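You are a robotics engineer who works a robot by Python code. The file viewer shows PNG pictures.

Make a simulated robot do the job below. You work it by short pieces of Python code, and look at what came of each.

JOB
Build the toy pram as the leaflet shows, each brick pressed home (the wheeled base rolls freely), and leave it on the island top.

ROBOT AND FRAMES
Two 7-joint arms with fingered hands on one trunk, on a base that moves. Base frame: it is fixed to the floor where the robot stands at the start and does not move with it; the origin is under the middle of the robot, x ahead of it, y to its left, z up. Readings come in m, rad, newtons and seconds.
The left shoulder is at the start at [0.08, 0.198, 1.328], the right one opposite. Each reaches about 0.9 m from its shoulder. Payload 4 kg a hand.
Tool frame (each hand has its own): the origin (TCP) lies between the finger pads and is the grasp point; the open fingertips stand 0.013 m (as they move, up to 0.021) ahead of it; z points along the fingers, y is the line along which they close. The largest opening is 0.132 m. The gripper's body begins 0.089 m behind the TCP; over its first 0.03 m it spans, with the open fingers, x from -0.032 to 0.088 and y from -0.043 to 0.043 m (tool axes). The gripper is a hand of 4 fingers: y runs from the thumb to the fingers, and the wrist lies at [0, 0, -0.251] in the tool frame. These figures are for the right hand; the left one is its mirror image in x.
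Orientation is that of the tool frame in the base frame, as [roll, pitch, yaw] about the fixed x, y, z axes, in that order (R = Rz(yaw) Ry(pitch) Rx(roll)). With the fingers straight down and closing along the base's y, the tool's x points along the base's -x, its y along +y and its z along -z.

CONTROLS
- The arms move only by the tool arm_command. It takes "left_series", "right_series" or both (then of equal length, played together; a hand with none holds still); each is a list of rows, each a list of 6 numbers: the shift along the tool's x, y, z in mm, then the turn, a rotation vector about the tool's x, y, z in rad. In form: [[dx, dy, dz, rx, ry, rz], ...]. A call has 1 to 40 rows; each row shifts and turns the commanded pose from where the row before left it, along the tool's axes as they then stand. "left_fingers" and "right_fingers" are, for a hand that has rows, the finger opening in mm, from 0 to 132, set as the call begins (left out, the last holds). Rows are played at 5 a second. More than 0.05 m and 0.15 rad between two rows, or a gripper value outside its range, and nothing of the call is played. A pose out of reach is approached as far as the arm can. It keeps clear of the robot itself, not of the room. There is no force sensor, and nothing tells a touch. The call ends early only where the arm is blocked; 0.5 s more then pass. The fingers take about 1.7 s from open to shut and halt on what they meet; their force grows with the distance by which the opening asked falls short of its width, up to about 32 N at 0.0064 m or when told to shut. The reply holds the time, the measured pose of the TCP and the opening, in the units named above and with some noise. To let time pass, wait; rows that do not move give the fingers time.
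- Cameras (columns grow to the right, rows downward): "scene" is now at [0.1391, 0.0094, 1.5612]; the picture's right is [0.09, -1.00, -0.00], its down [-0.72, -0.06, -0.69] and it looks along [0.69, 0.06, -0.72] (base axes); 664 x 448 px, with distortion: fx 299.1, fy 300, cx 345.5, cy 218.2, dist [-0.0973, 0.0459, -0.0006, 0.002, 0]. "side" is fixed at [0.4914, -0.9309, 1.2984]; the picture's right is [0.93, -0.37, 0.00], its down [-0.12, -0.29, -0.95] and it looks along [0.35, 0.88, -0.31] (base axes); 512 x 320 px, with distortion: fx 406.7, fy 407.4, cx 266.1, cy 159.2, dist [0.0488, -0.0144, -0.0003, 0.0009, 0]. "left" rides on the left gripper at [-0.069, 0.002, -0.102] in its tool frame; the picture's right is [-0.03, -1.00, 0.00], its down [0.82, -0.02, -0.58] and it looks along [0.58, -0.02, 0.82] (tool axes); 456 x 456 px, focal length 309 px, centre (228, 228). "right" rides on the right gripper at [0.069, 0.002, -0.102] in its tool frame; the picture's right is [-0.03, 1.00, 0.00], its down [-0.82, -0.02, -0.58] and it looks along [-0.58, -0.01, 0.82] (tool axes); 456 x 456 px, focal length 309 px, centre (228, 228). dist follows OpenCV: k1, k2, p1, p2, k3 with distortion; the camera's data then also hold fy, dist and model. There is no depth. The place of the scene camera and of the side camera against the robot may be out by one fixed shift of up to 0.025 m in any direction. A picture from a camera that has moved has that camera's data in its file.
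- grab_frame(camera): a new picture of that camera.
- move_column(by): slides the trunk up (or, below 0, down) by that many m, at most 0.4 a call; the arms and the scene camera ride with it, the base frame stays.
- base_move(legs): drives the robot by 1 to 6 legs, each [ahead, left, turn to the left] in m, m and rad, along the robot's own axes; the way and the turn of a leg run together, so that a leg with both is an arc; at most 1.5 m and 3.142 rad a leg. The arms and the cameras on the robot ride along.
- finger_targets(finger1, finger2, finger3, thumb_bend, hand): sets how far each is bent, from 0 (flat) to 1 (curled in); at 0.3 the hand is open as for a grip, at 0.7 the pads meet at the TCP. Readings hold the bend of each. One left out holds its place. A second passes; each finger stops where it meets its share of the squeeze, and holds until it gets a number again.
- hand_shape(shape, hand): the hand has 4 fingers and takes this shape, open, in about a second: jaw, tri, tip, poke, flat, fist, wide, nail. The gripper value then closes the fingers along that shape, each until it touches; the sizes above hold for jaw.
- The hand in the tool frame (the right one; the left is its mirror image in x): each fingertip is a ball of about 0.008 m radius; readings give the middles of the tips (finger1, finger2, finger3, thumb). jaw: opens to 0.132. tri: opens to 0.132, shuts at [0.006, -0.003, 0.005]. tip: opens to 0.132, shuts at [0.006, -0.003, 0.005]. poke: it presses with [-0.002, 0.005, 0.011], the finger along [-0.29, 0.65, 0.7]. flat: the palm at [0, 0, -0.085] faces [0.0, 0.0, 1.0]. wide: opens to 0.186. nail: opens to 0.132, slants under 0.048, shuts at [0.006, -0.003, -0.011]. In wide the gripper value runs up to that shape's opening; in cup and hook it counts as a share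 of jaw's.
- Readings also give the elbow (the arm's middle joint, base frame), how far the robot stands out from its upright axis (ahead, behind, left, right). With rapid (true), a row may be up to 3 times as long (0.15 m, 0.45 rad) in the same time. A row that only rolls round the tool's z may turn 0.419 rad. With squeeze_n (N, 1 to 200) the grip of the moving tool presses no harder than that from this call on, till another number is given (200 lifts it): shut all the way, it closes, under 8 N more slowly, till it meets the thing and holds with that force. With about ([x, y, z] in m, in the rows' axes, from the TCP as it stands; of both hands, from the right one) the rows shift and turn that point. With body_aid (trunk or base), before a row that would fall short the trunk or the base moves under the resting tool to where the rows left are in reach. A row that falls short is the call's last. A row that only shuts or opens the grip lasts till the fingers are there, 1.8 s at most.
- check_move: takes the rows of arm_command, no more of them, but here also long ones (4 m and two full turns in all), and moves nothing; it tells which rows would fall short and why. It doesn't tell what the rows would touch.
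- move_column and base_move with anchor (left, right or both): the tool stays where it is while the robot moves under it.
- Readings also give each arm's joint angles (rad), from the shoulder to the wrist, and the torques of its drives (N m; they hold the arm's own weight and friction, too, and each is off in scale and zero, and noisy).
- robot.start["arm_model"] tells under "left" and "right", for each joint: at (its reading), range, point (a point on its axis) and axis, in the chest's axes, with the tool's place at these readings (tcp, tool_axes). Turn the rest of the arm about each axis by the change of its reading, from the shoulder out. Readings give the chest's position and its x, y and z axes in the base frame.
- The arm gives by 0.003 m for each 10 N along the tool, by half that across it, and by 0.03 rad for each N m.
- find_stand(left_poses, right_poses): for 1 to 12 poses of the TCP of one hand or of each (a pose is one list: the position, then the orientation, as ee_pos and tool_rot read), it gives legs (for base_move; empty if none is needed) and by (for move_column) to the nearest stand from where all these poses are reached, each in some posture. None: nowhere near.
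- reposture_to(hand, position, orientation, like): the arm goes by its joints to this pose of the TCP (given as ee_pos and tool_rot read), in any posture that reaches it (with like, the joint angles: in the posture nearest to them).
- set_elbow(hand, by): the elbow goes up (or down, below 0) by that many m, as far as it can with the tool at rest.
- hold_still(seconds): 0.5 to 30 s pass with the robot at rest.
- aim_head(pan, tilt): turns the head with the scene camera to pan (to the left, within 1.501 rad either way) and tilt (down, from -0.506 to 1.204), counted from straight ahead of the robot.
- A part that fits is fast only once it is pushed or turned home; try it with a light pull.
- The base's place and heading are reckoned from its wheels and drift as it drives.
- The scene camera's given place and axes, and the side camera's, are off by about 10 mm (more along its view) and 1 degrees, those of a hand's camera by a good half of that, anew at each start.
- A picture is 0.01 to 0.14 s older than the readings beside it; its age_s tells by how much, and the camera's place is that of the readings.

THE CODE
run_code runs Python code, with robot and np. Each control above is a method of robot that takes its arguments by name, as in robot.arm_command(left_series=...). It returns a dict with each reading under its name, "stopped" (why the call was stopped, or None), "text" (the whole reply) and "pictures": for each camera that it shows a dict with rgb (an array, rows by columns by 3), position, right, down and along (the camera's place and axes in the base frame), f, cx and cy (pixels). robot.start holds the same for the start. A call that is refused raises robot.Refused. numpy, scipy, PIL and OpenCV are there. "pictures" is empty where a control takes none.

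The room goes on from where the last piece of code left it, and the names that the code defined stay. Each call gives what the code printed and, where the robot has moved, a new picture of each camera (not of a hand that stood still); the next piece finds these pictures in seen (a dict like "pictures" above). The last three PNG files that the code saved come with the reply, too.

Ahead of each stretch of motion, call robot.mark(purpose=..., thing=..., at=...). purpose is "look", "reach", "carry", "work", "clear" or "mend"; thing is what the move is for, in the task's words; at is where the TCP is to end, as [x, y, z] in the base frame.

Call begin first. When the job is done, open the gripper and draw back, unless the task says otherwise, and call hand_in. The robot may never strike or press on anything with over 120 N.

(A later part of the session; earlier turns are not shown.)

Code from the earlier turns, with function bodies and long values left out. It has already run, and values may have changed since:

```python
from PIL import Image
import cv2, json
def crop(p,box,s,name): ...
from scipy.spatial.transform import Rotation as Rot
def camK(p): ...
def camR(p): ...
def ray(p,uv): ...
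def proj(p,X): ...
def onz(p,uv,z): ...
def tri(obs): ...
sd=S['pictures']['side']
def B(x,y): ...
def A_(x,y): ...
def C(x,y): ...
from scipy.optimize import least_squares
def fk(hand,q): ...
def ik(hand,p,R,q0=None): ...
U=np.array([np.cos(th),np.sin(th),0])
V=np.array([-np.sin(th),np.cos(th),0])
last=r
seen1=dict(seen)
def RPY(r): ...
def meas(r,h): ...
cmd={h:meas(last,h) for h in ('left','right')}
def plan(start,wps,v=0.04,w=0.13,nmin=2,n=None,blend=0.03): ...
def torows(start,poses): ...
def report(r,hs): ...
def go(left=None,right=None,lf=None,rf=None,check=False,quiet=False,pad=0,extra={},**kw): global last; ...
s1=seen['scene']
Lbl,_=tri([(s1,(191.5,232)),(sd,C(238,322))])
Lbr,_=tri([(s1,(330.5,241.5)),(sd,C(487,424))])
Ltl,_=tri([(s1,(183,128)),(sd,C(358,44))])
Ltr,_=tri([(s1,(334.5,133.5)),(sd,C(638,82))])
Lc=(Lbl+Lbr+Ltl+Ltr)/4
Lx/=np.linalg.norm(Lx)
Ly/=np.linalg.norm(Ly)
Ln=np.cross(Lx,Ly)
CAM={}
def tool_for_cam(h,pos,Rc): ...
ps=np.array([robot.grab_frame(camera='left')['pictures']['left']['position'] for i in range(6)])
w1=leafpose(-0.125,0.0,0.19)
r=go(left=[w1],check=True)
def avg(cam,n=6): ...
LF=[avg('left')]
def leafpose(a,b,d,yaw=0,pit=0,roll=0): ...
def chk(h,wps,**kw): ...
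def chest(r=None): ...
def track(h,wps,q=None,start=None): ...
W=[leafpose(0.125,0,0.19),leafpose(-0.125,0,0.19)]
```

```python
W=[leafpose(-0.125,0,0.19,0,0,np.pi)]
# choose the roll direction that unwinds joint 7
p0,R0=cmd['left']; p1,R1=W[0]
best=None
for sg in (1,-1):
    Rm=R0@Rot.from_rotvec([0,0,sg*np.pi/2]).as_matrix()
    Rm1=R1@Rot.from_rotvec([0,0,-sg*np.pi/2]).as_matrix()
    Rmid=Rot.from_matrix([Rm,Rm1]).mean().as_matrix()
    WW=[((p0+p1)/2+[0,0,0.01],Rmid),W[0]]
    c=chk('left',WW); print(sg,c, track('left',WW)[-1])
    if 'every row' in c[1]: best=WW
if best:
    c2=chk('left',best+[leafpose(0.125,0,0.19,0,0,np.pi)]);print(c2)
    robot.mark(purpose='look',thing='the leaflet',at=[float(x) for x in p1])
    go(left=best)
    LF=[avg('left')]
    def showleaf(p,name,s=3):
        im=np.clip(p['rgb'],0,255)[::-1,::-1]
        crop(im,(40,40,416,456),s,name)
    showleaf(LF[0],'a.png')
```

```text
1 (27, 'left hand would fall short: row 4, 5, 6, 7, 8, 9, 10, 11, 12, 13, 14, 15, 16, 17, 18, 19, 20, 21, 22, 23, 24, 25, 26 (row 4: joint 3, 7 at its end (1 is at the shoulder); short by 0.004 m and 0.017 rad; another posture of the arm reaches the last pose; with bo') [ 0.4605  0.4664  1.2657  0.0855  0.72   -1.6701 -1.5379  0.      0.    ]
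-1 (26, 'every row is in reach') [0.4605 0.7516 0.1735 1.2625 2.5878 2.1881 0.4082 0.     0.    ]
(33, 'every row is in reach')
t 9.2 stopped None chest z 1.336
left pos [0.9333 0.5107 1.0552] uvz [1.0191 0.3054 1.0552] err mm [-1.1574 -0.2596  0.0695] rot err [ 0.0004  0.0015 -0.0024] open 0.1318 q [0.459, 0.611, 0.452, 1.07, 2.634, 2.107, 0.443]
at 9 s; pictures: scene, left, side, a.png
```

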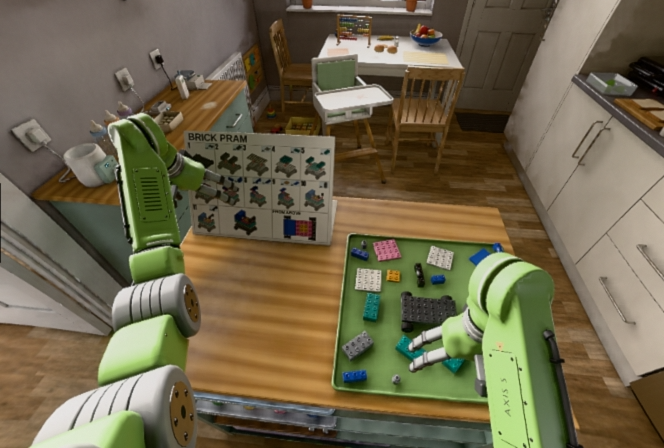

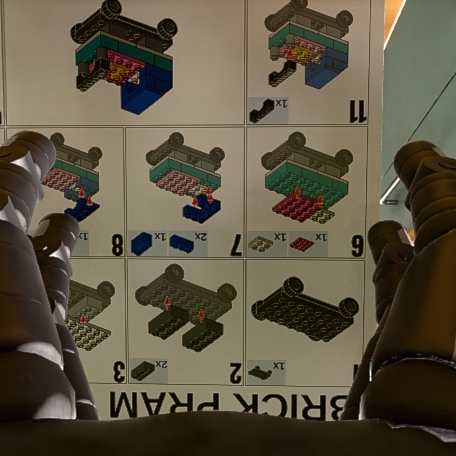

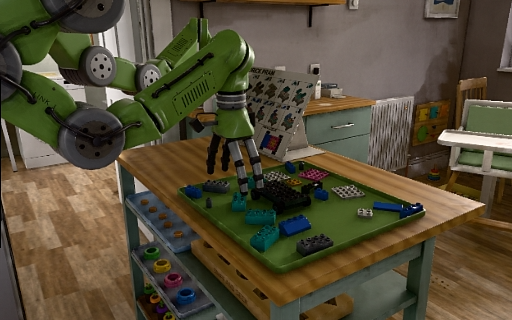

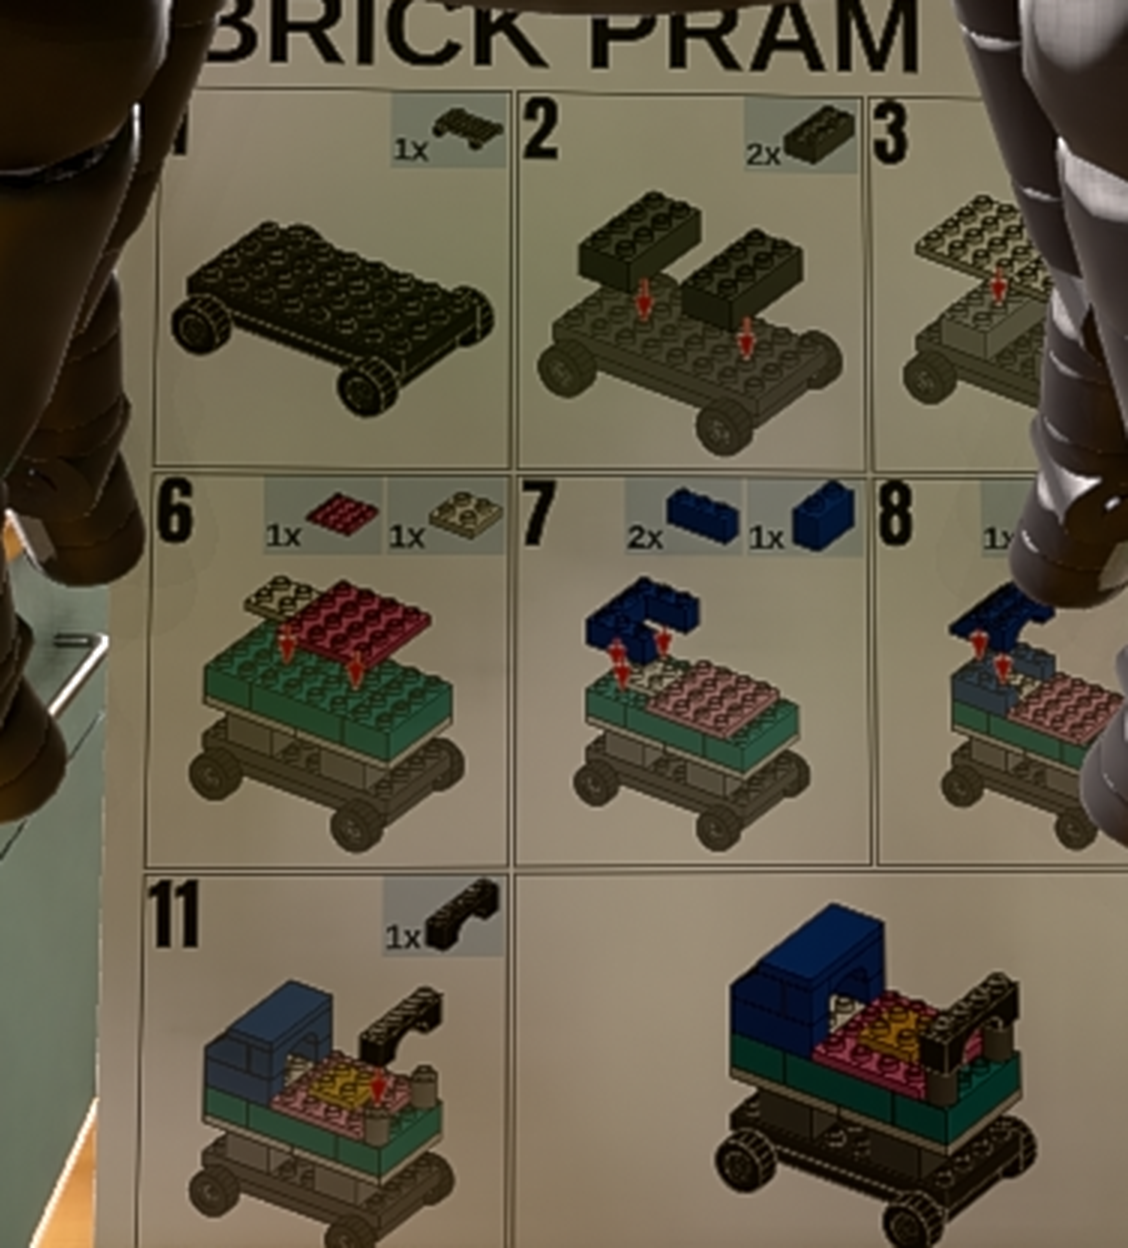

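```python
for a in (0.035,0.135):
    w=leafpose(a,0,0.19,0,0,np.pi)
    robot.mark(purpose='look',thing='the leaflet',at=[float(x) for x in w[0]])
    go(left=[w]); LF.append(avg('left'))
showleaf(LF[1],'a.png');showleaf(LF[2],'b.png')
def gam(p,g=0.65): 
    a=np.clip(np.asarray(p['rgb'] if isinstance(p,dict) else p,float),0,255)/255; return (a**g*255)
crop(gam(LF[0])[::-1,::-1],(205,65,335,330),6,'c.png')
```

```text
t 11.0 stopped None chest z 1.3303
left pos [0.9661 0.3535 1.0567] uvz [1.0185 0.1448 1.0567] err mm [ 0.0946 -0.6128 -0.3843] rot err [ 0.0002  0.0024 -0.0044] open 0.1318 q [0.161, 0.436, 0.546, 1.276, 2.417, 2.248, 0.618]
t 13.2 stopped None chest z 1.3311
left pos [0.9868 0.2558 1.0578] uvz [1.0184 0.0449 1.0578] err mm [ 1.0771 -0.2836 -0.5055] rot err [ 0.002   0.0028 -0.0035] open 0.1318 q [-0.042, 0.424, 0.552, 1.297, 2.314, 2.26, 0.77]
at 13 s; pictures: scene, left, side, a.png, b.png, c.png
```

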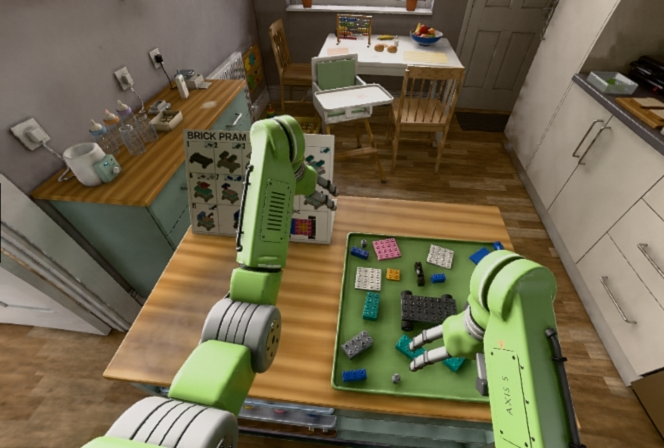

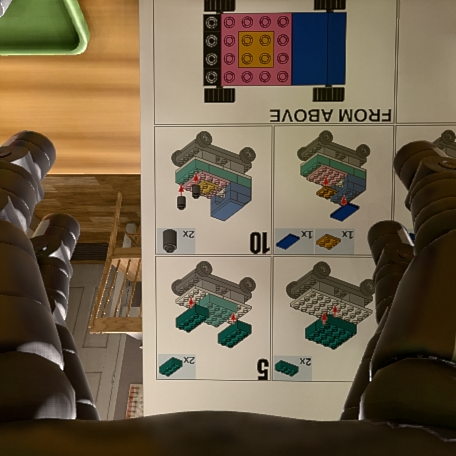

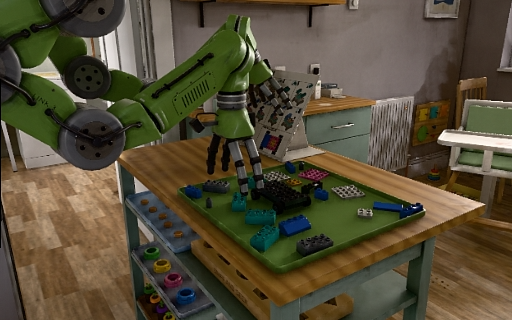

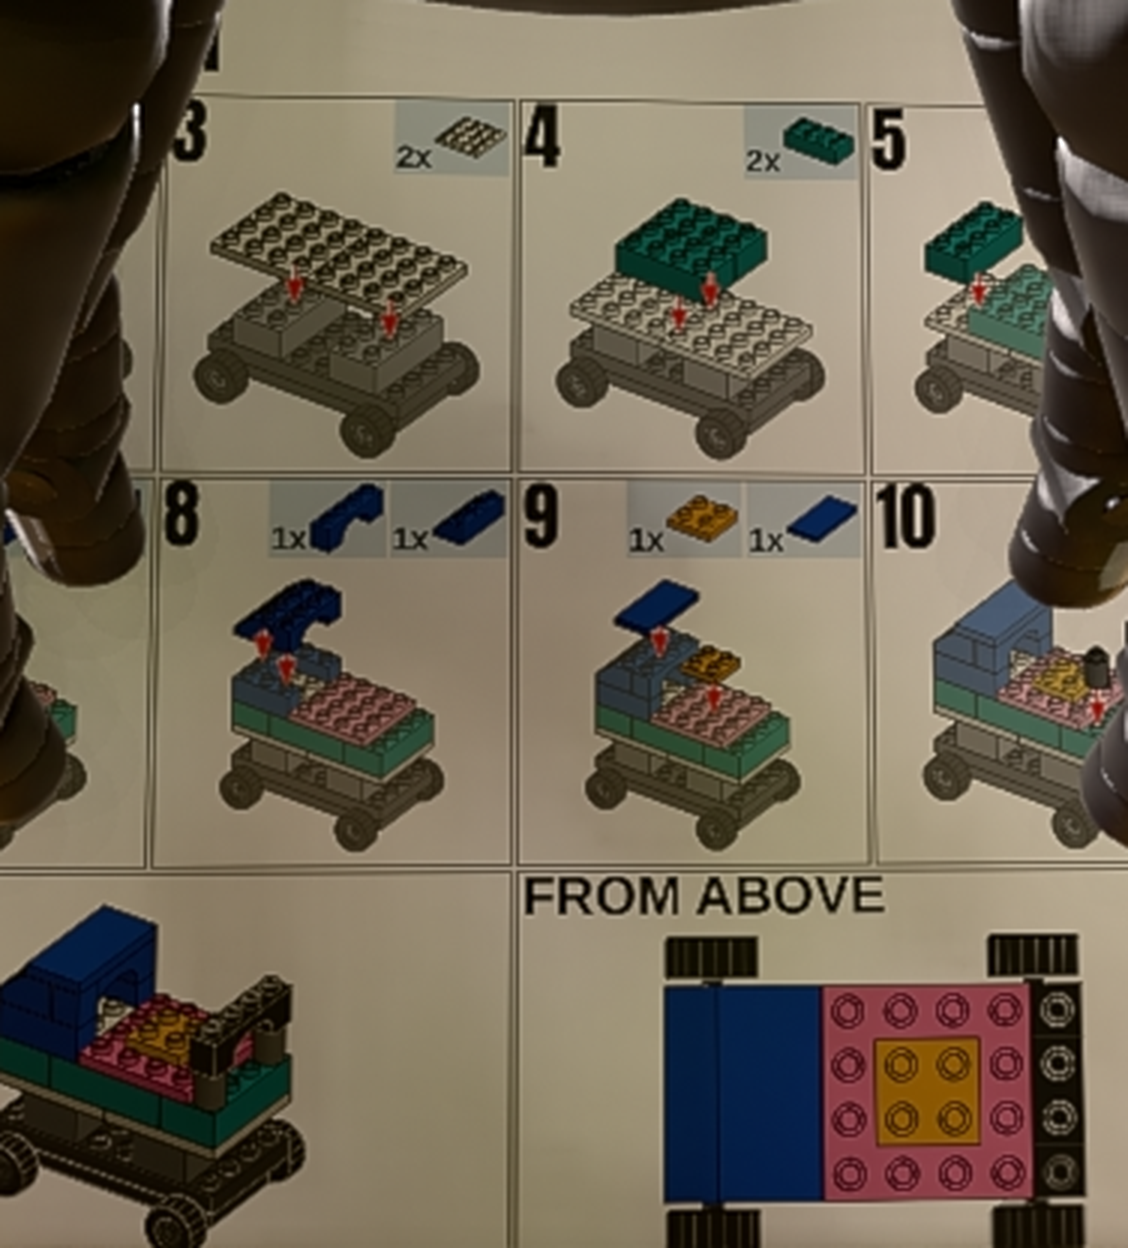

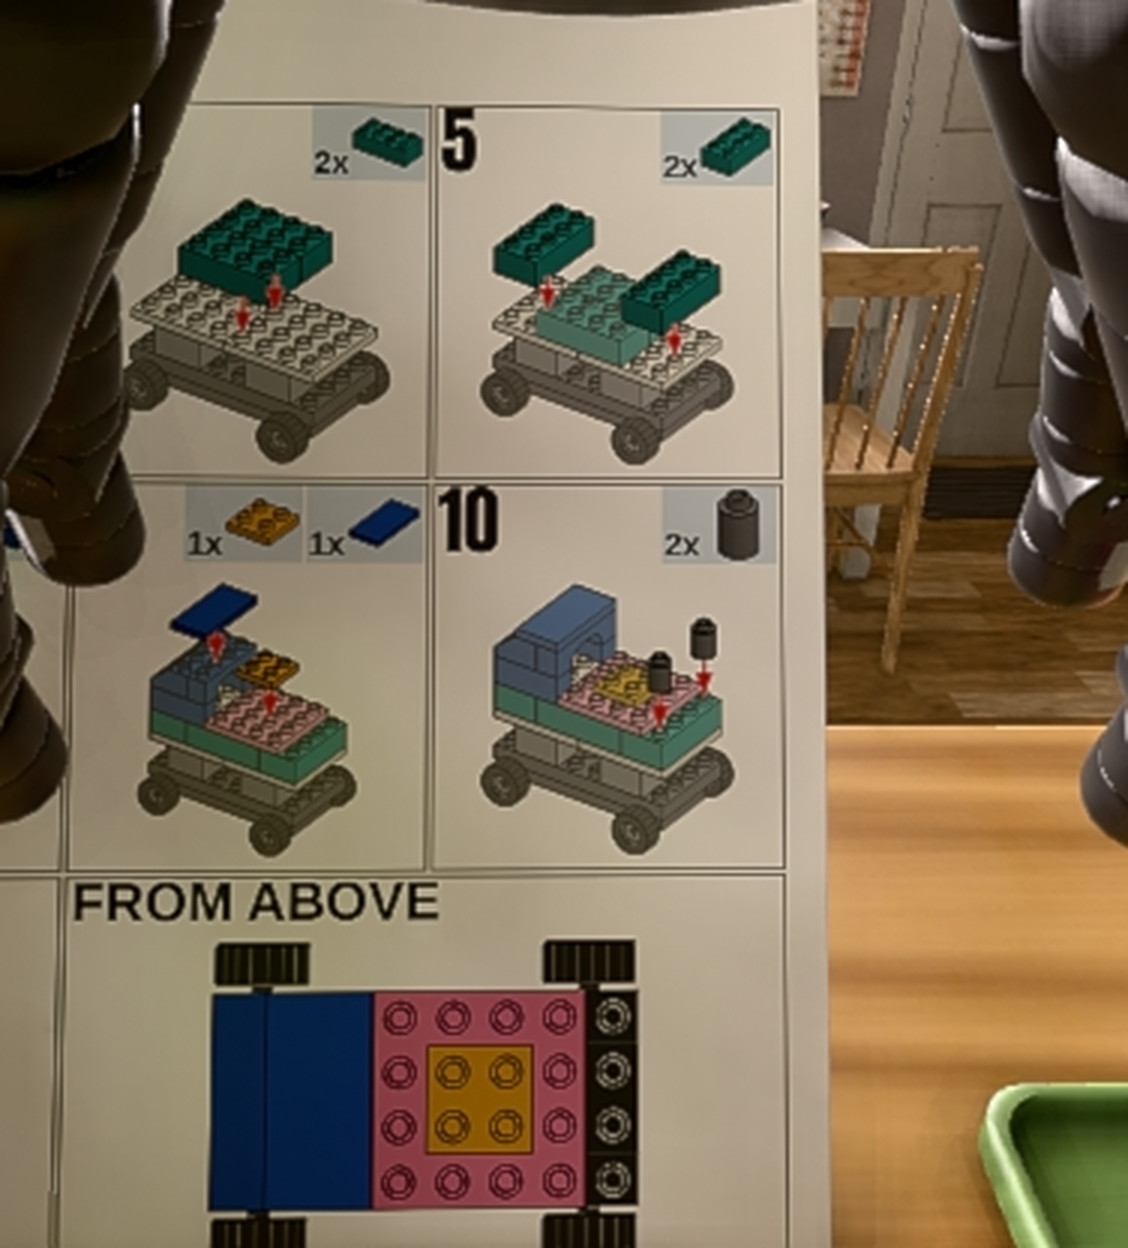

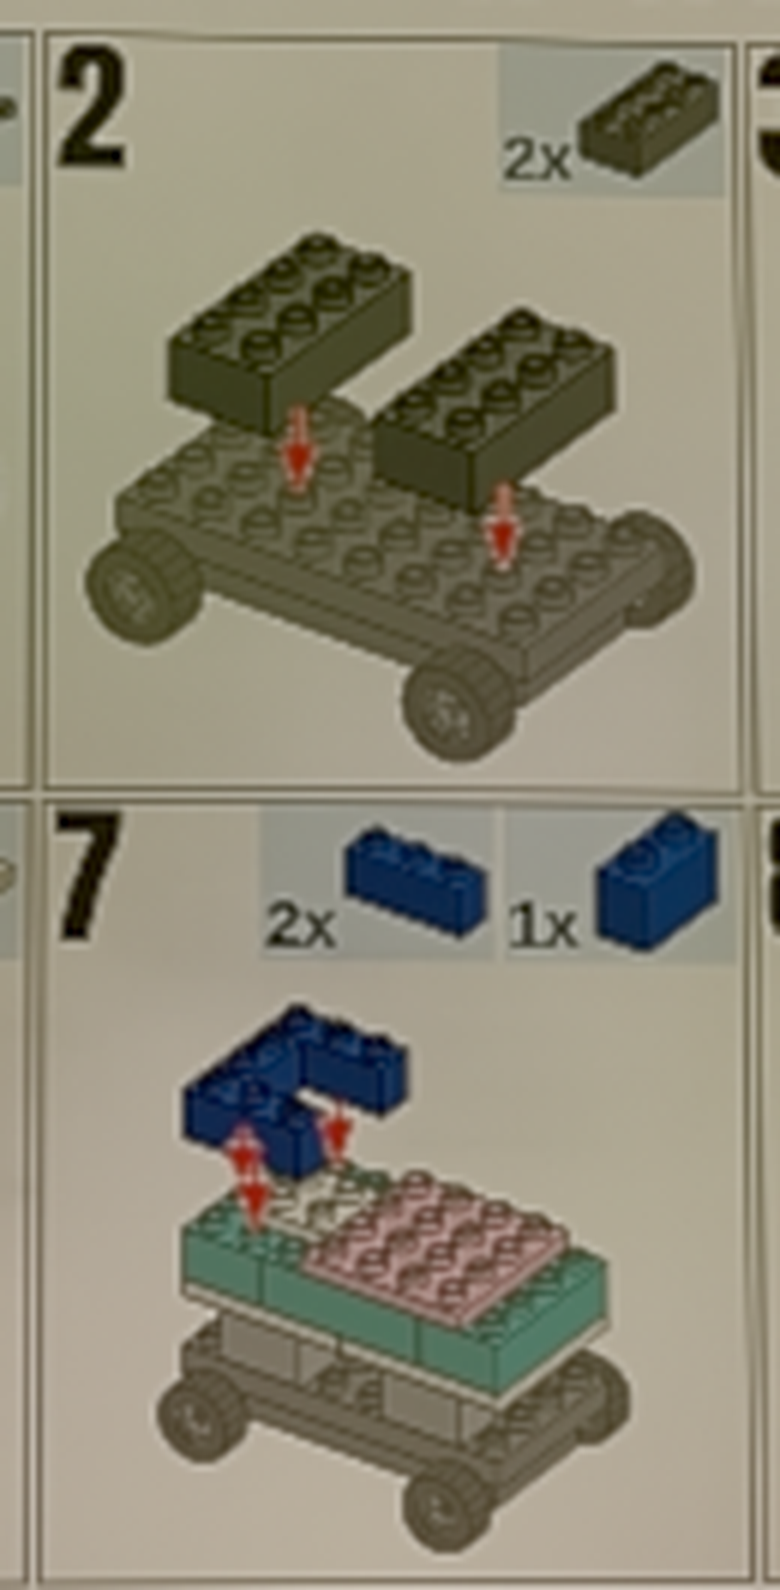

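```python
def tile(ims,name):
    W=sum(i.width for i in ims);H=max(i.height for i in ims);o=Image.new('RGB',(W,H));x=0
    for i in ims:o.paste(i,(x,0));x+=i.width
    o.save(name)
def cr(a,box,s):
    im=Image.fromarray(np.clip(a,0,255).astype(np.uint8)).crop(box); return im.resize((int(im.width*s),int(im.height*s)),Image.BICUBIC)
g0,g1,g2=[gam(x)[::-1,::-1] for x in LF]
tile([cr(g1,(100,95,210,200),8),cr(g0,(95,220,205,330),8)],'a.png')
tile([cr(g1,(105,195,210,330),7),cr(g1,(225,195,330,330),7)],'b.png')
tile([cr(g0,(270,335,395,456),7),cr(gam(seen1['right'],0.8)[::-1,::-1],(90,30,370,290),3.3)],'c.png')
```

```text
at 13 s; pictures: a.png, b.png, c.png
```

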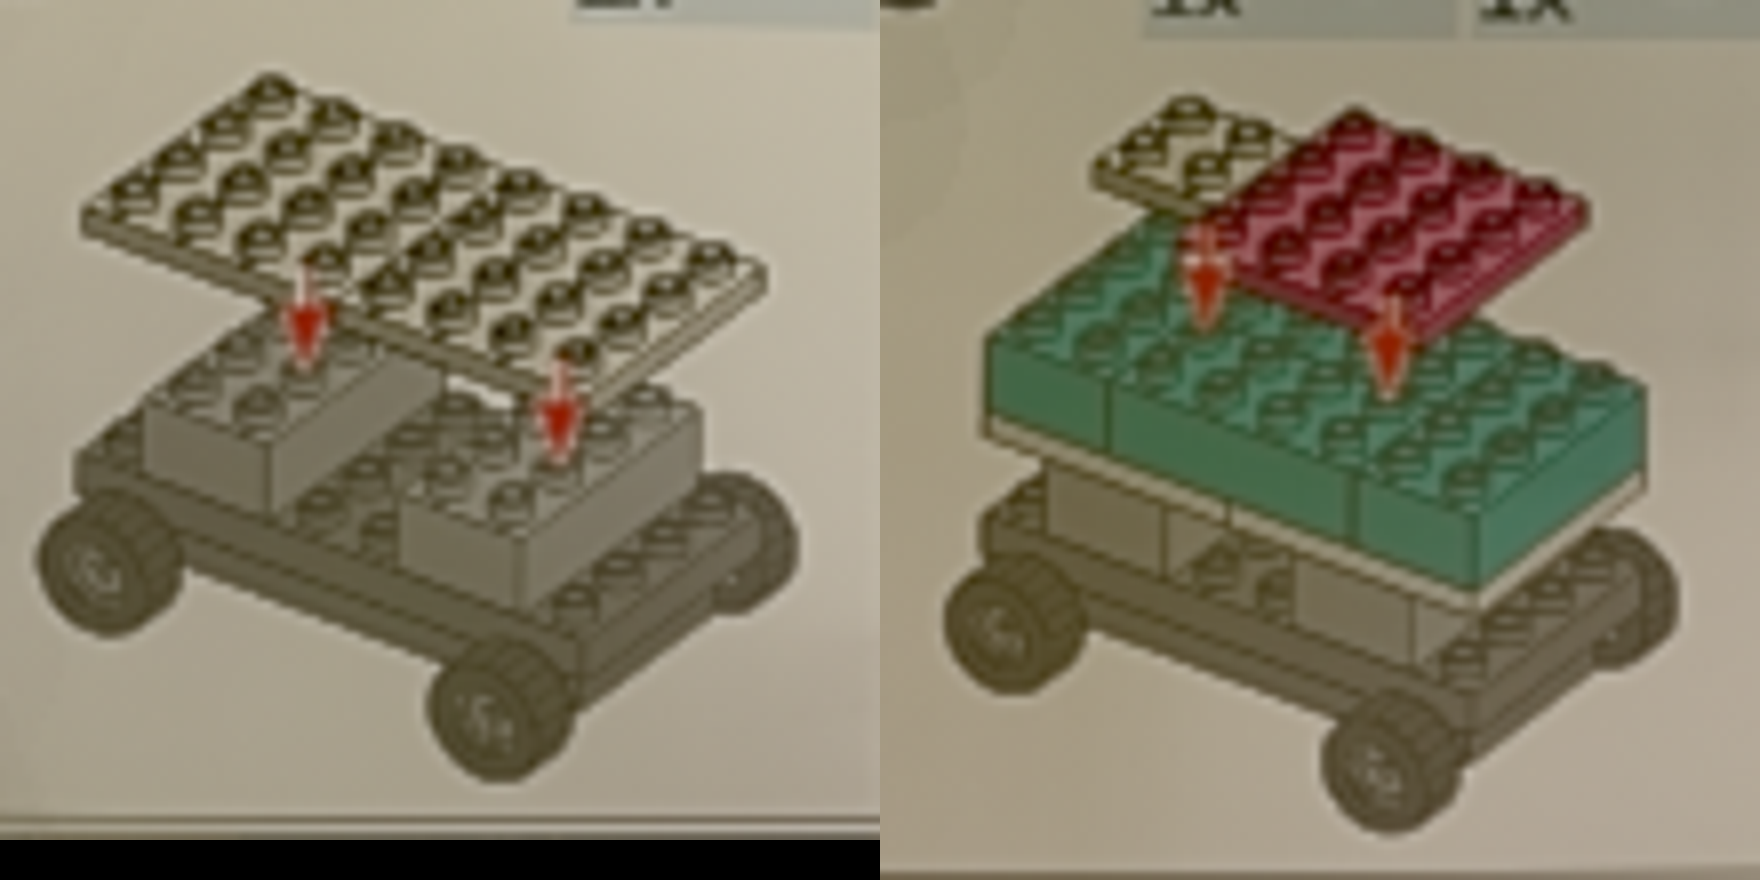

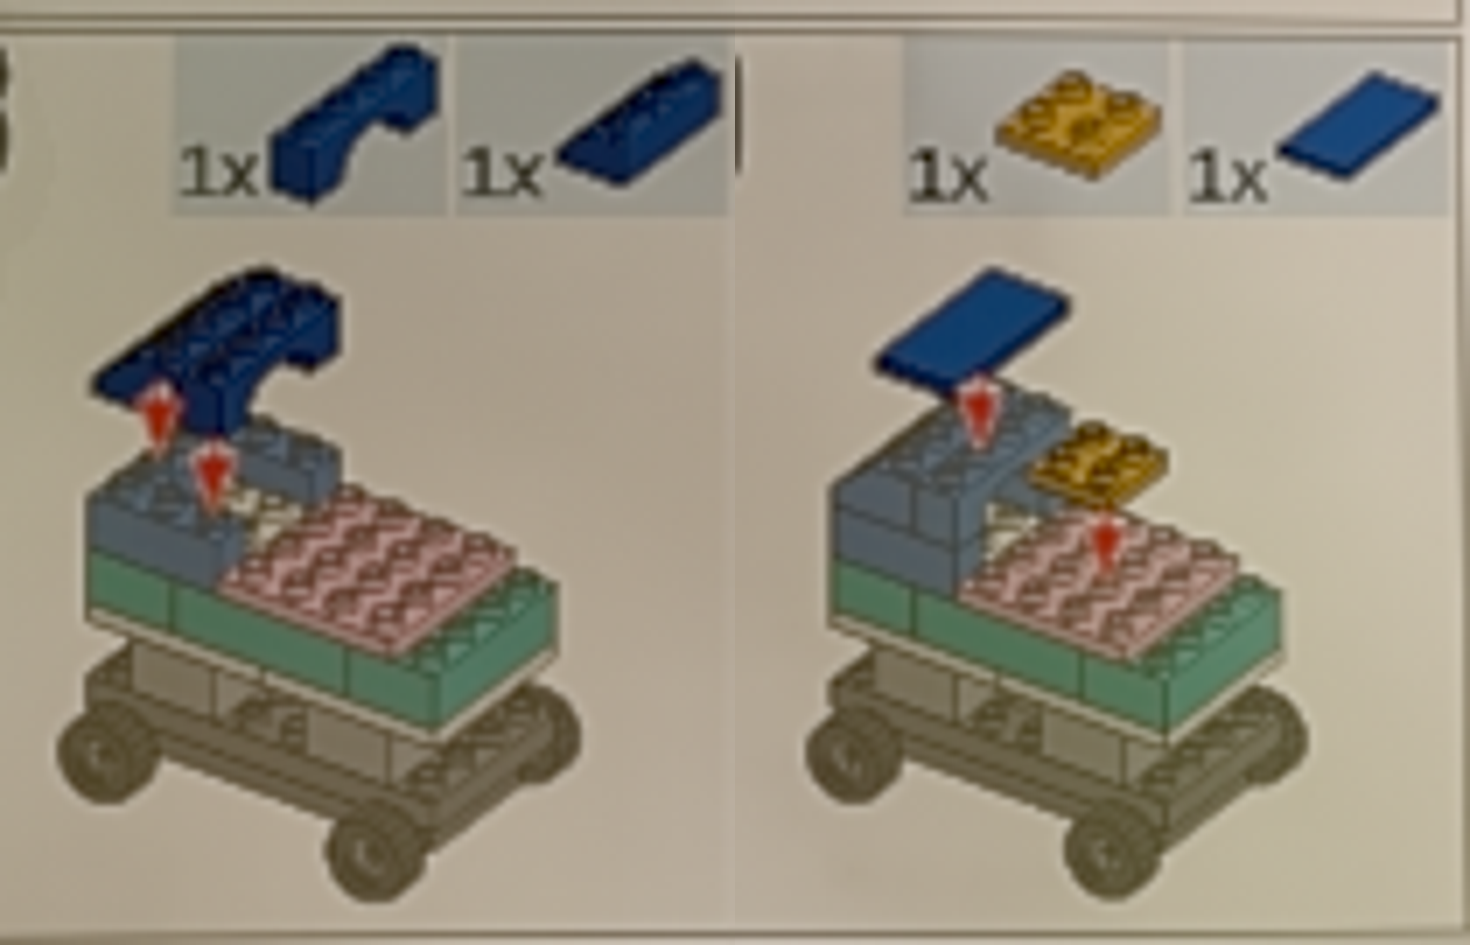

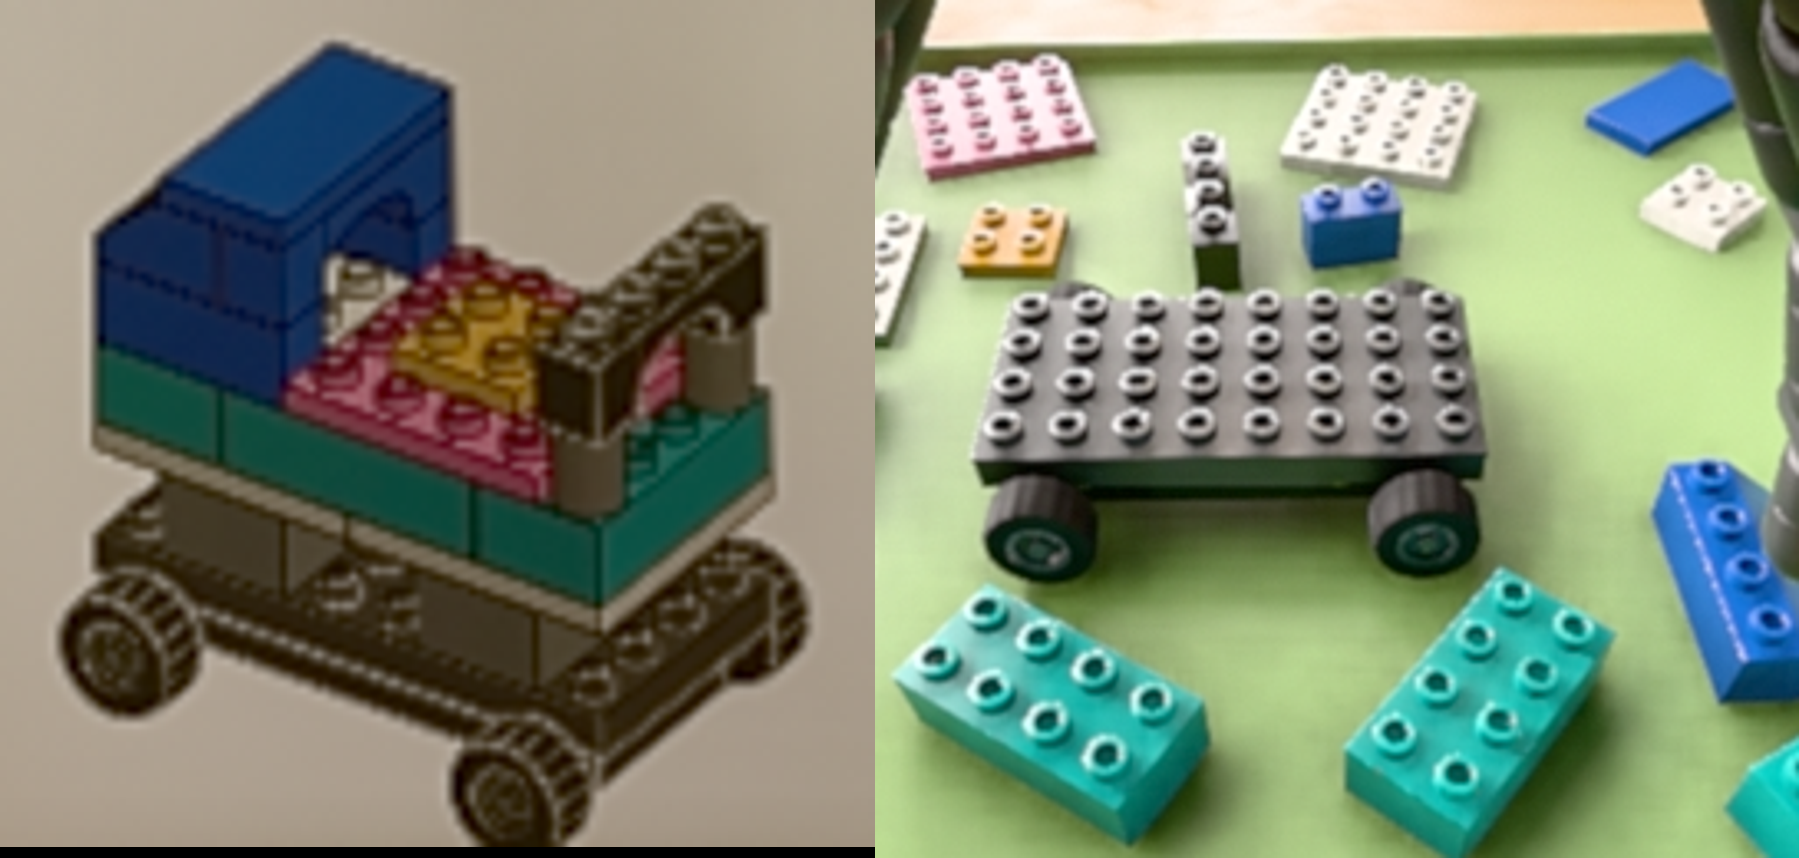

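```python
from scipy import ndimage as ndi
D=dict(P=0.016,H=0.0192,Hp=0.0064,rs=0.0047,rh=0.0029,hs=0.0042,gap=0.0001,Hb=0.0096,lip=0.0034,ah=0.012)
# kind: nx, ny (x is the long side)
KIND={'b24':(4,2,'H'),'p44':(4,4,'Hp'),'p22':(2,2,'Hp'),'b13':(3,1,'H'),'b12':(2,1,'H'),'arch':(4,1,'H'),'slope':(4,2,'H'),'tile':(4,2,'Hp'),'cyl':(1,1,'H'),'base':(8,4,'Hb')}
def seg(a,b,st=0.002,m=0.0008):
    a=np.array(a,float);b=np.array(b,float);L=np.linalg.norm(b-a);t=(b-a)/L
    n=max(2,int(round(L/st))); s=np.linspace(m,L-m,n)
    return a+s[:,None]*t,np.tile(t,(n,1))
def circ(c,r,n=14):
    a=(np.arange(n)+.5)*2*np.pi/n
    return np.array(c)+r*np.c_[np.cos(a),np.sin(a),0*a],np.c_[-np.sin(a),np.cos(a),0*a]
def model(kind,d=None,d0=None):
    d=d or D; nx,ny,hk=KIND[kind]; P=d['P'];h=d[hk]; a=nx*P/2-d['gap'];b=ny*P/2-d['gap']; E=[];tag=[]; cyl=[];box=[]
    def add(e,t): E.append(e);tag.extend([t]*len(e[0]))
    def sg(p,q,t,n):
        p=np.array(p,float);q=np.array(q,float);s=(np.arange(n)+.5)/n; u=(q-p)/np.linalg.norm(q-p); add((p+s[:,None]*(q-p),np.tile(u,(n,1))),t)
    studs=[((i-(nx-1)/2)*P,(j-(ny-1)/2)*P) for i in range(nx) for j in range(ny)]
    nv=8 if hk=='H' else 3
    if kind=='tile': studs=[]
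    if kind=='cyl':
        add(circ((0,0,h),a,24),0);add(circ((0,0,0),a,24),1);cyl.append((0,0,0,h,a))
    elif kind=='slope':   # studs on the +y row, slope falls toward -y
        studs=[s for s in studs if s[1]>0]; l=d['lip']
        for s in(-1,1):
            sg((s*a,0,h),(s*a,b,h),0,8);sg((s*a,0,h),(s*a,-b,l),0,10);sg((s*a,b,0),(s*a,b,h),2,8);sg((s*a,-b,0),(s*a,b,0),1,16)
        sg((-a,b,h),(a,b,h),0,32);sg((-a,0,h),(a,0,h),0,32);sg((-a,-b,l),(a,-b,l),0,32);sg((-a,b,0),(a,b,0),1,32);sg((-a,-b,0),(a,-b,0),1,32)
        box.append(((-a,0,0),(a,b,h)))
        for k in range(4): box.append(((-a,-b+b*k/4,0),(a,0,l+(h-l)*k/4)))
    else:
        for s in(-1,1):
            sg((-a,s*b,h),(a,s*b,h),0,8*nx);sg((s*a,-b,h),(s*a,b,h),0,8*ny);sg((s*a,-b,0),(s*a,b,0),1,8*ny)
            if kind=='arch': sg((-a,s*b,0),(-P,s*b,0),1,8);sg((P,s*b,0),(a,s*b,0),1,8)
            else: sg((-a,s*b,0),(a,s*b,0),1,8*nx)
            for s2 in(-1,1): sg((s*a,s2*b,0),(s*a,s2*b,h),2,nv)
        box.append(((-a,-b,0),(a,b,h)))
    for x,y in studs:
        add(circ((x,y,h+d['hs']),d['rs']),3);add(circ((x,y,h+d['hs']),d['rh'],10),4);add(circ((x,y,h),d['rs']),5);cyl.append((x,y,h,h+d['hs'],d['rs']))
    return dict(X=np.vstack([e[0] for e in E]),T=np.vstack([e[1] for e in E]),tag=np.array(tag),box=box,cyl=cyl,h=h)
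def T4(p,R): T=np.eye(4);T[:3,:3]=R;T[:3,3]=p;return T
def Txyz(x,y,z,yaw=0): return T4([x,y,z],Rot.from_euler('z',yaw).as_matrix())
def ap(T,X): return X@T[:3,:3].T+T[:3,3]
inv=np.linalg.inv
def hidden(o,X,m,T,e=0.00025):
    Ti=inv(T);o=ap(Ti,o);X=ap(Ti,X);d=o-X;d/=np.linalg.norm(d,axis=1)[:,None];d[np.abs(d)<1e-9]=1e-9; hid=np.zeros(len(X),bool)
    for lo,hi in m['box']:
        t0=(np.array(lo)+e-X)/d;t1=(np.array(hi)-e-X)/d; tn=np.minimum(t0,t1).max(1);tf=np.maximum(t0,t1).min(1); hid|=(tf>np.maximum(tn,0))
    for x,y,z0,z1,r in m['cyl']:
        px=X[:,0]-x;py=X[:,1]-y;A=d[:,0]**2+d[:,1]**2;Bq=px*d[:,0]+py*d[:,1];Cq=px**2+py**2-(r-e)**2;ds=Bq**2-A*Cq;ok=ds>0;sq=np.sqrt(np.maximum(ds,0))
        ta=(z0-X[:,2])/d[:,2];tb=(z1-e-X[:,2])/d[:,2]
        tn=np.maximum((-Bq-sq)/A,np.minimum(ta,tb));tf=np.minimum((-Bq+sq)/A,np.maximum(ta,tb)); hid|=ok&(tf>np.maximum(tn,0))
    return hid
def pj(p,X):
    if 'dist' in p and np.any(p['dist']): return proj(p,X)
    if '_R' not in p: p['_R']=camR(p)
    Xc=(X-p['position'])@p['_R']; return Xc[:,:2]/Xc[:,2:]*p['f']+[p['cx']+PP[0],p['cy']+PP[1]]
PP=[-0.5,-0.5]
def overlay(p,items,box=None,s=4,g=0.8,flip=True,col=(255,0,0)):
    """items: list of (kind,T)"""
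    ms=[(model(k),T) for k,T in items];o=np.array(p['position']);pts=[]
    for m,T in ms:
        X=ap(T,m['X']);v=np.ones(len(X),bool)
        for m2,T2 in ms: v&=~hidden(o,X,m2,T2)
        pts.append(pj(p,X[v]))
    al=np.vstack(pts);H_,W_=p['rgb'].shape[:2]
    if box is None: box=(int(max(0,al[:,0].min()-20)),int(max(0,al[:,1].min()-20)),int(min(W_,al[:,0].max()+20)),int(min(H_,al[:,1].max()+20)))
    if s is None: s=min(8,900/max(box[2]-box[0],box[3]-box[1]))
    im=np.array(cr(gam(p,g),box,s))
    for k,q in enumerate(pts):
        for u,v in q: cv2.circle(im,(int((u+.5-box[0])*s*8-4),int((v+.5-box[1])*s*8-4)),9,col if k%2==0 else (255,0,255),-1,cv2.LINE_AA,3)
    return Image.fromarray(im[::-1,::-1] if flip else im)
def pnp(p,kind,loc,uv,z=None):
    X=np.array(loc,float);uv=np.array(uv,float); c=onz(p,uv.mean(0),0.92);best=None
    for y0 in (0,1.5,3,-1.5):
        r=least_squares(lambda x:(pj(p,ap(Txyz(x[0],x[1],x[2] if z is None else z,x[3]),X))-uv).ravel(),[c[0],c[1],0.9,y0])
        if best is None or r.cost<best.cost:best=r
    x=best.x;print('pnp',x,np.sqrt(2*best.cost/len(X)));return Txyz(x[0],x[1],x[2] if z is None else z,x[3])
pr=dict(seen1['right']);pl=dict(seen1['left'])
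def FL(x,y): return (455-(90+(x-875)/3.3-.5),455-(30+y/3.3-.5))
hz=D['Hb']+D['hs']
Tb=pnp(pr,'base',[(.056,-.024,hz),(-.056,-.024,hz),(.056,.024,hz),(-.056,.024,hz)],[FL(1457,419),FL(1002,424),FL(1439,301),FL(1030,304)])
hz=D['H']+D['hs']
c4=[(.024,-.008,hz),(-.024,-.008,hz),(.024,.008,hz),(-.024,.008,hz)]
TtB=pnp(pr,'b24',c4,[FL(1106,754),FL(937,659),FL(1152,699),FL(987,607)])
TtC=pnp(pr,'b24',c4,[FL(1574,626),FL(1457,775),FL(1513,593),FL(1393,732)])
def L3(x,y): return (x/3-.5,y/3-.5)
TgA=pnp(pl,'b24',[(-.024,.008,hz),(-.024,-.008,hz),(.024,.008,hz),(.008,-.008,hz)],[L3(1087,339),L3(1124,402),L3(1346,158),L3(1285,293)])
overlay(pr,[('base',Tb),('b24',TtB),('b24',TtC)],s=5).save('a.png');overlay(pl,[('b24',TgA)],s=7,flip=False).save('b.png')
```

```text
pnp [ 0.872  -0.0891  0.9024 -1.382 ] 0.4358808178100424
pnp [ 0.7766 -0.0671  0.8784  4.3381] 0.4171828916669464
pnp [ 0.7924 -0.1635  0.8796 -0.4866] 0.26929881347174445
pnp [ 0.7444  0.0468  0.8795 -0.656 ] 0.3590272489388237
at 13 s; pictures: a.png, b.png
```

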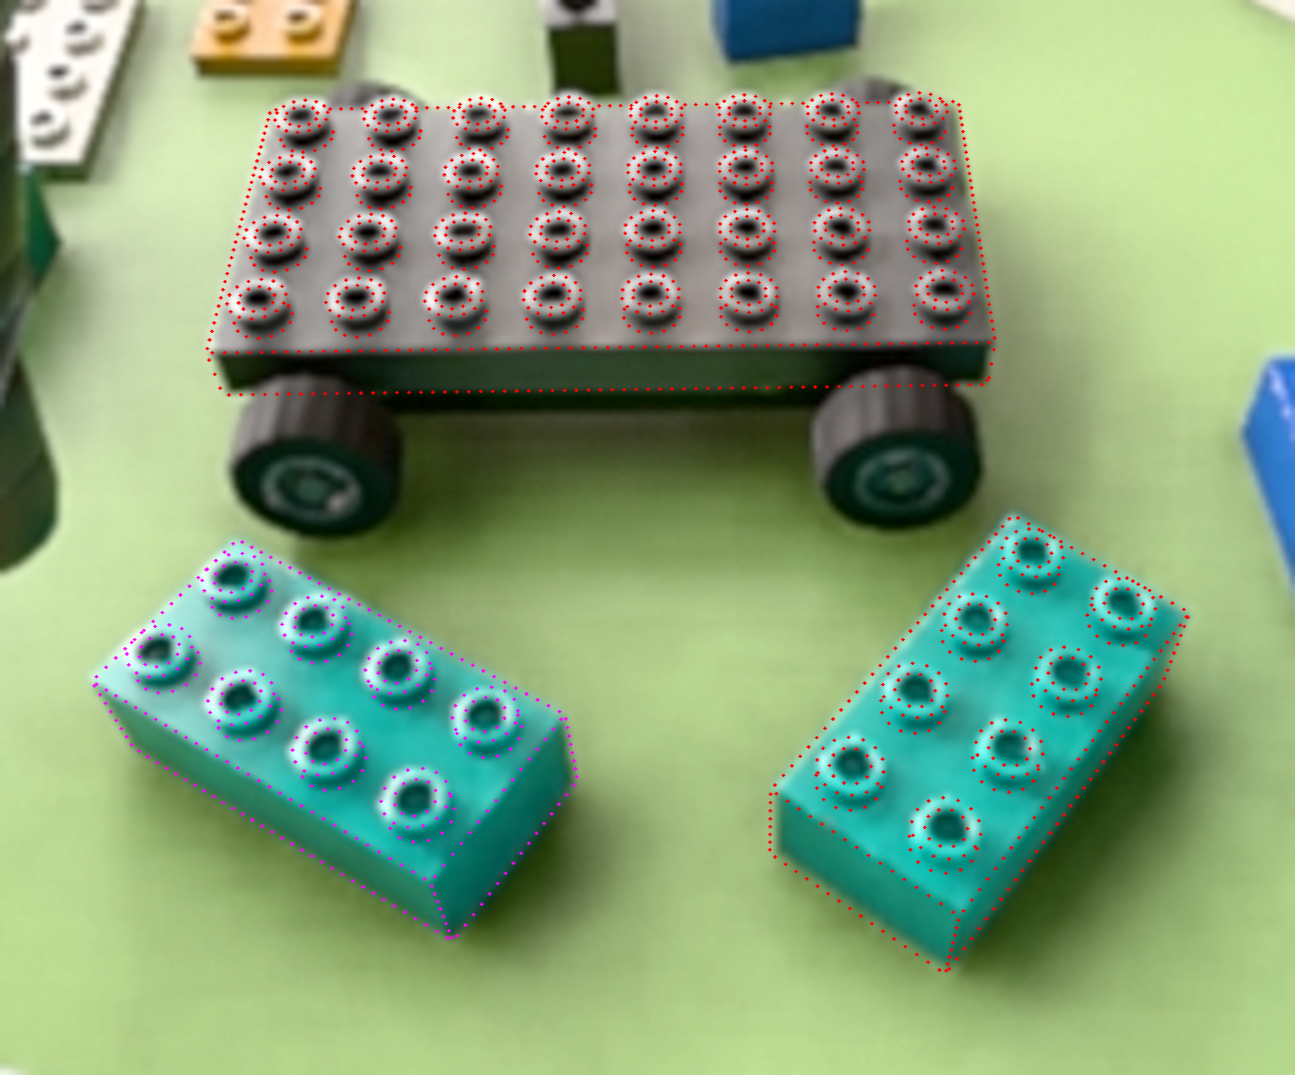

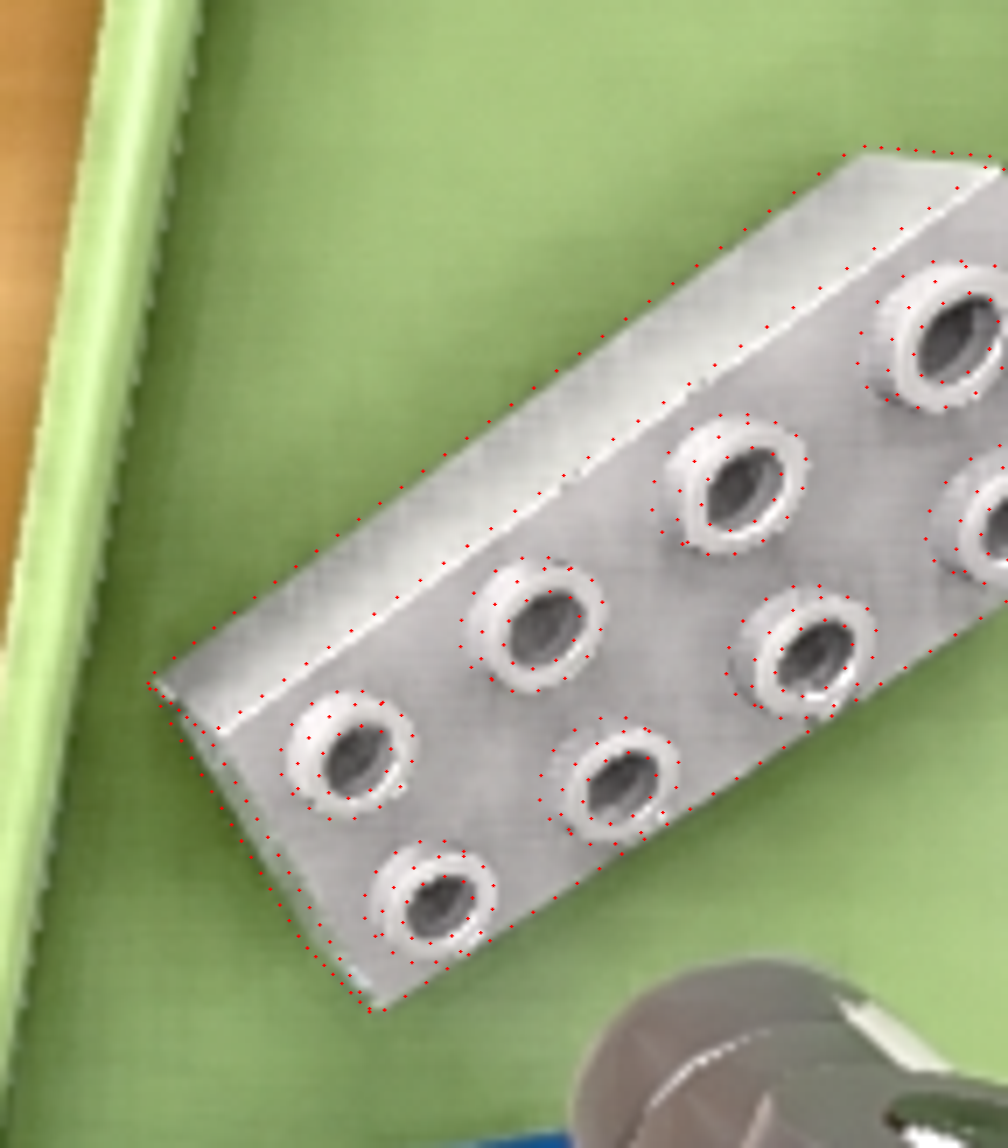

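```python
def prep(p,sig=0.7):
    if '_g' not in p:
        a=(np.clip(np.asarray(p['rgb'],float),0,255)/255)**0.8*255
        p['_g']=(np.stack([ndi.gaussian_filter(a[...,c],sig,order=(0,1)) for c in range(3)]),np.stack([ndi.gaussian_filter(a[...,c],sig,order=(1,0)) for c in range(3)]))
        p['_gs']=tuple(np.stack([ndi.spline_filter(g[c],3) for c in range(3)]) for g in p['_g'])
    return p['_gs']
def gdir(p,uv,n,order=3):
    gx,gy=prep(p) if order==3 else (prep(p) and p['_g']); co=[uv[...,1],uv[...,0]]; s=0
    for c in range(3):
        s=s+(ndi.map_coordinates(gx[c],co,order=order,prefilter=False,mode='nearest')*n[...,0]+ndi.map_coordinates(gy[c],co,order=order,prefilter=False,mode='nearest')*n[...,1])**2
    return np.sqrt(s/3)
def normals(p,X,Tn):
    q=pj(p,X);t=pj(p,X+Tn*1e-4)-q;t/=np.linalg.norm(t,axis=1)[:,None]+1e-12;return q,np.c_[-t[:,1],t[:,0]]
def visible(p,X,occ):
    o=np.array(p['position']);v=np.ones(len(X),bool)
    for m2,T2 in occ: v&=~hidden(o,X,m2,T2)
    q=pj(p,X);H_,W_=p['rgb'].shape[:2]; v&=(q[:,0]>3)&(q[:,0]<W_-4)&(q[:,1]>3)&(q[:,1]<H_-4)
    if 'mask' in p: v&=~p['mask'][np.clip(q[:,1].round().astype(int),0,H_-1),np.clip(q[:,0].round().astype(int),0,W_-1)]
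    return v
def search(p,X,Tn,rng=2.5,thr=2.0):
    q,n=normals(p,X,Tn); s=np.arange(-rng-.25,rng+.26,0.25)
    g=gdir(p,q[:,None]+s[None,:,None]*n[:,None],n[:,None]); pk=(g[:,1:-1]>=g[:,:-2])&(g[:,1:-1]>g[:,2:])
    sc_=np.where(pk,g[:,1:-1]*np.exp(-.5*(s[1:-1]/(rng*.8))**2),0);k=sc_.argmax(1)+1;i=np.arange(len(X));ok=(sc_.max(1)>0)&(g[i,k]>thr)
    a,b,c=g[i,k-1],g[i,k],g[i,k+1];off=s[k]+.25*.5*(a-c)/np.minimum(a-2*b+c,-1e-9)
    return q+np.where(ok,off,0)[:,None]*n,n,np.where(ok,np.sqrt(np.minimum(b,20)/20),0)
def dimfit(obs,keys,it=6):
    """obs: list of [p,kind,T]; free xyz,yaw each; shared dims"""
    global D
    for _ in range(it):
        dat=[]
        for p,k,T in obs:
            m=model(k);X=ap(T,m['X']);v=visible(p,X,[(m,T)]);dat.append((v,)+search(p,X[v],m['T'][v]@T[:3,:3].T,2.0))
        def f(x):
            d=dict(D);d.update({k:D[k]+x[i]*1e-3 for i,k in enumerate(keys)});out=[]
            for j,((p,k,T),(v,q,n,w)) in enumerate(zip(obs,dat)):
                y=x[len(keys)+4*j:][:4];T2=T@Txyz(*(y[:3]*1e-3),y[3]*.01);out.append(((pj(p,ap(T2,model(k,d)['X'][v]))-q)*n).sum(1)*w)
            return np.concatenate(out)
        r=least_squares(f,np.zeros(len(keys)+4*len(obs)),loss='soft_l1',f_scale=0.4);x=r.x
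        D.update({k:D[k]+x[i]*1e-3 for i,k in enumerate(keys)})
        for j,o in enumerate(obs): y=x[len(keys)+4*j:][:4];o[2]=o[2]@Txyz(*(y[:3]*1e-3),y[3]*.01)
    print({k:round(D[k]*1000,2) for k in keys},np.sqrt(np.mean(r.fun**2)),[o[2][:3,3] for o in obs])
D0=dict(D)
for obs in ([[pl,'b24',TgA]],[[pr,'b24',TtB],[pr,'b24',TtC]],[[pr,'base',Tb]]):
    D=dict(D0);D.update(rs=0.0045,rh=0.0027,gap=0.0003)
    dimfit(obs,['H' if obs[0][1]=='b24' else 'Hb','rs','rh','hs','gap'])
    overlay(obs[0][0],[(o[1],o[2]) for o in obs],s=7).save('%s%d.png'%(obs[0][1],len(obs)))
```

```text
{'H': np.float64(19.58), 'rs': np.float64(4.6), 'rh': np.float64(2.81), 'hs': np.float64(3.47), 'gap': np.float64(0.51)} 0.4323668636481451 [array([0.7444, 0.0462, 0.8792])]
{'H': np.float64(18.32), 'rs': np.float64(4.71), 'rh': np.float64(2.46), 'hs': np.float64(4.1), 'gap': np.float64(0.09)} 0.43849772038594137 [array([ 0.7756, -0.0675,  0.881 ]), array([ 0.793 , -0.1637,  0.88  ])]
{'Hb': np.float64(10.3), 'rs': np.float64(4.7), 'rh': np.float64(1.99), 'hs': np.float64(3.95), 'gap': np.float64(-0.0)} 0.5584499159889164 [array([ 0.8731, -0.0887,  0.9011])]
at 13 s; pictures: b241.png, b242.png, base1.png
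```

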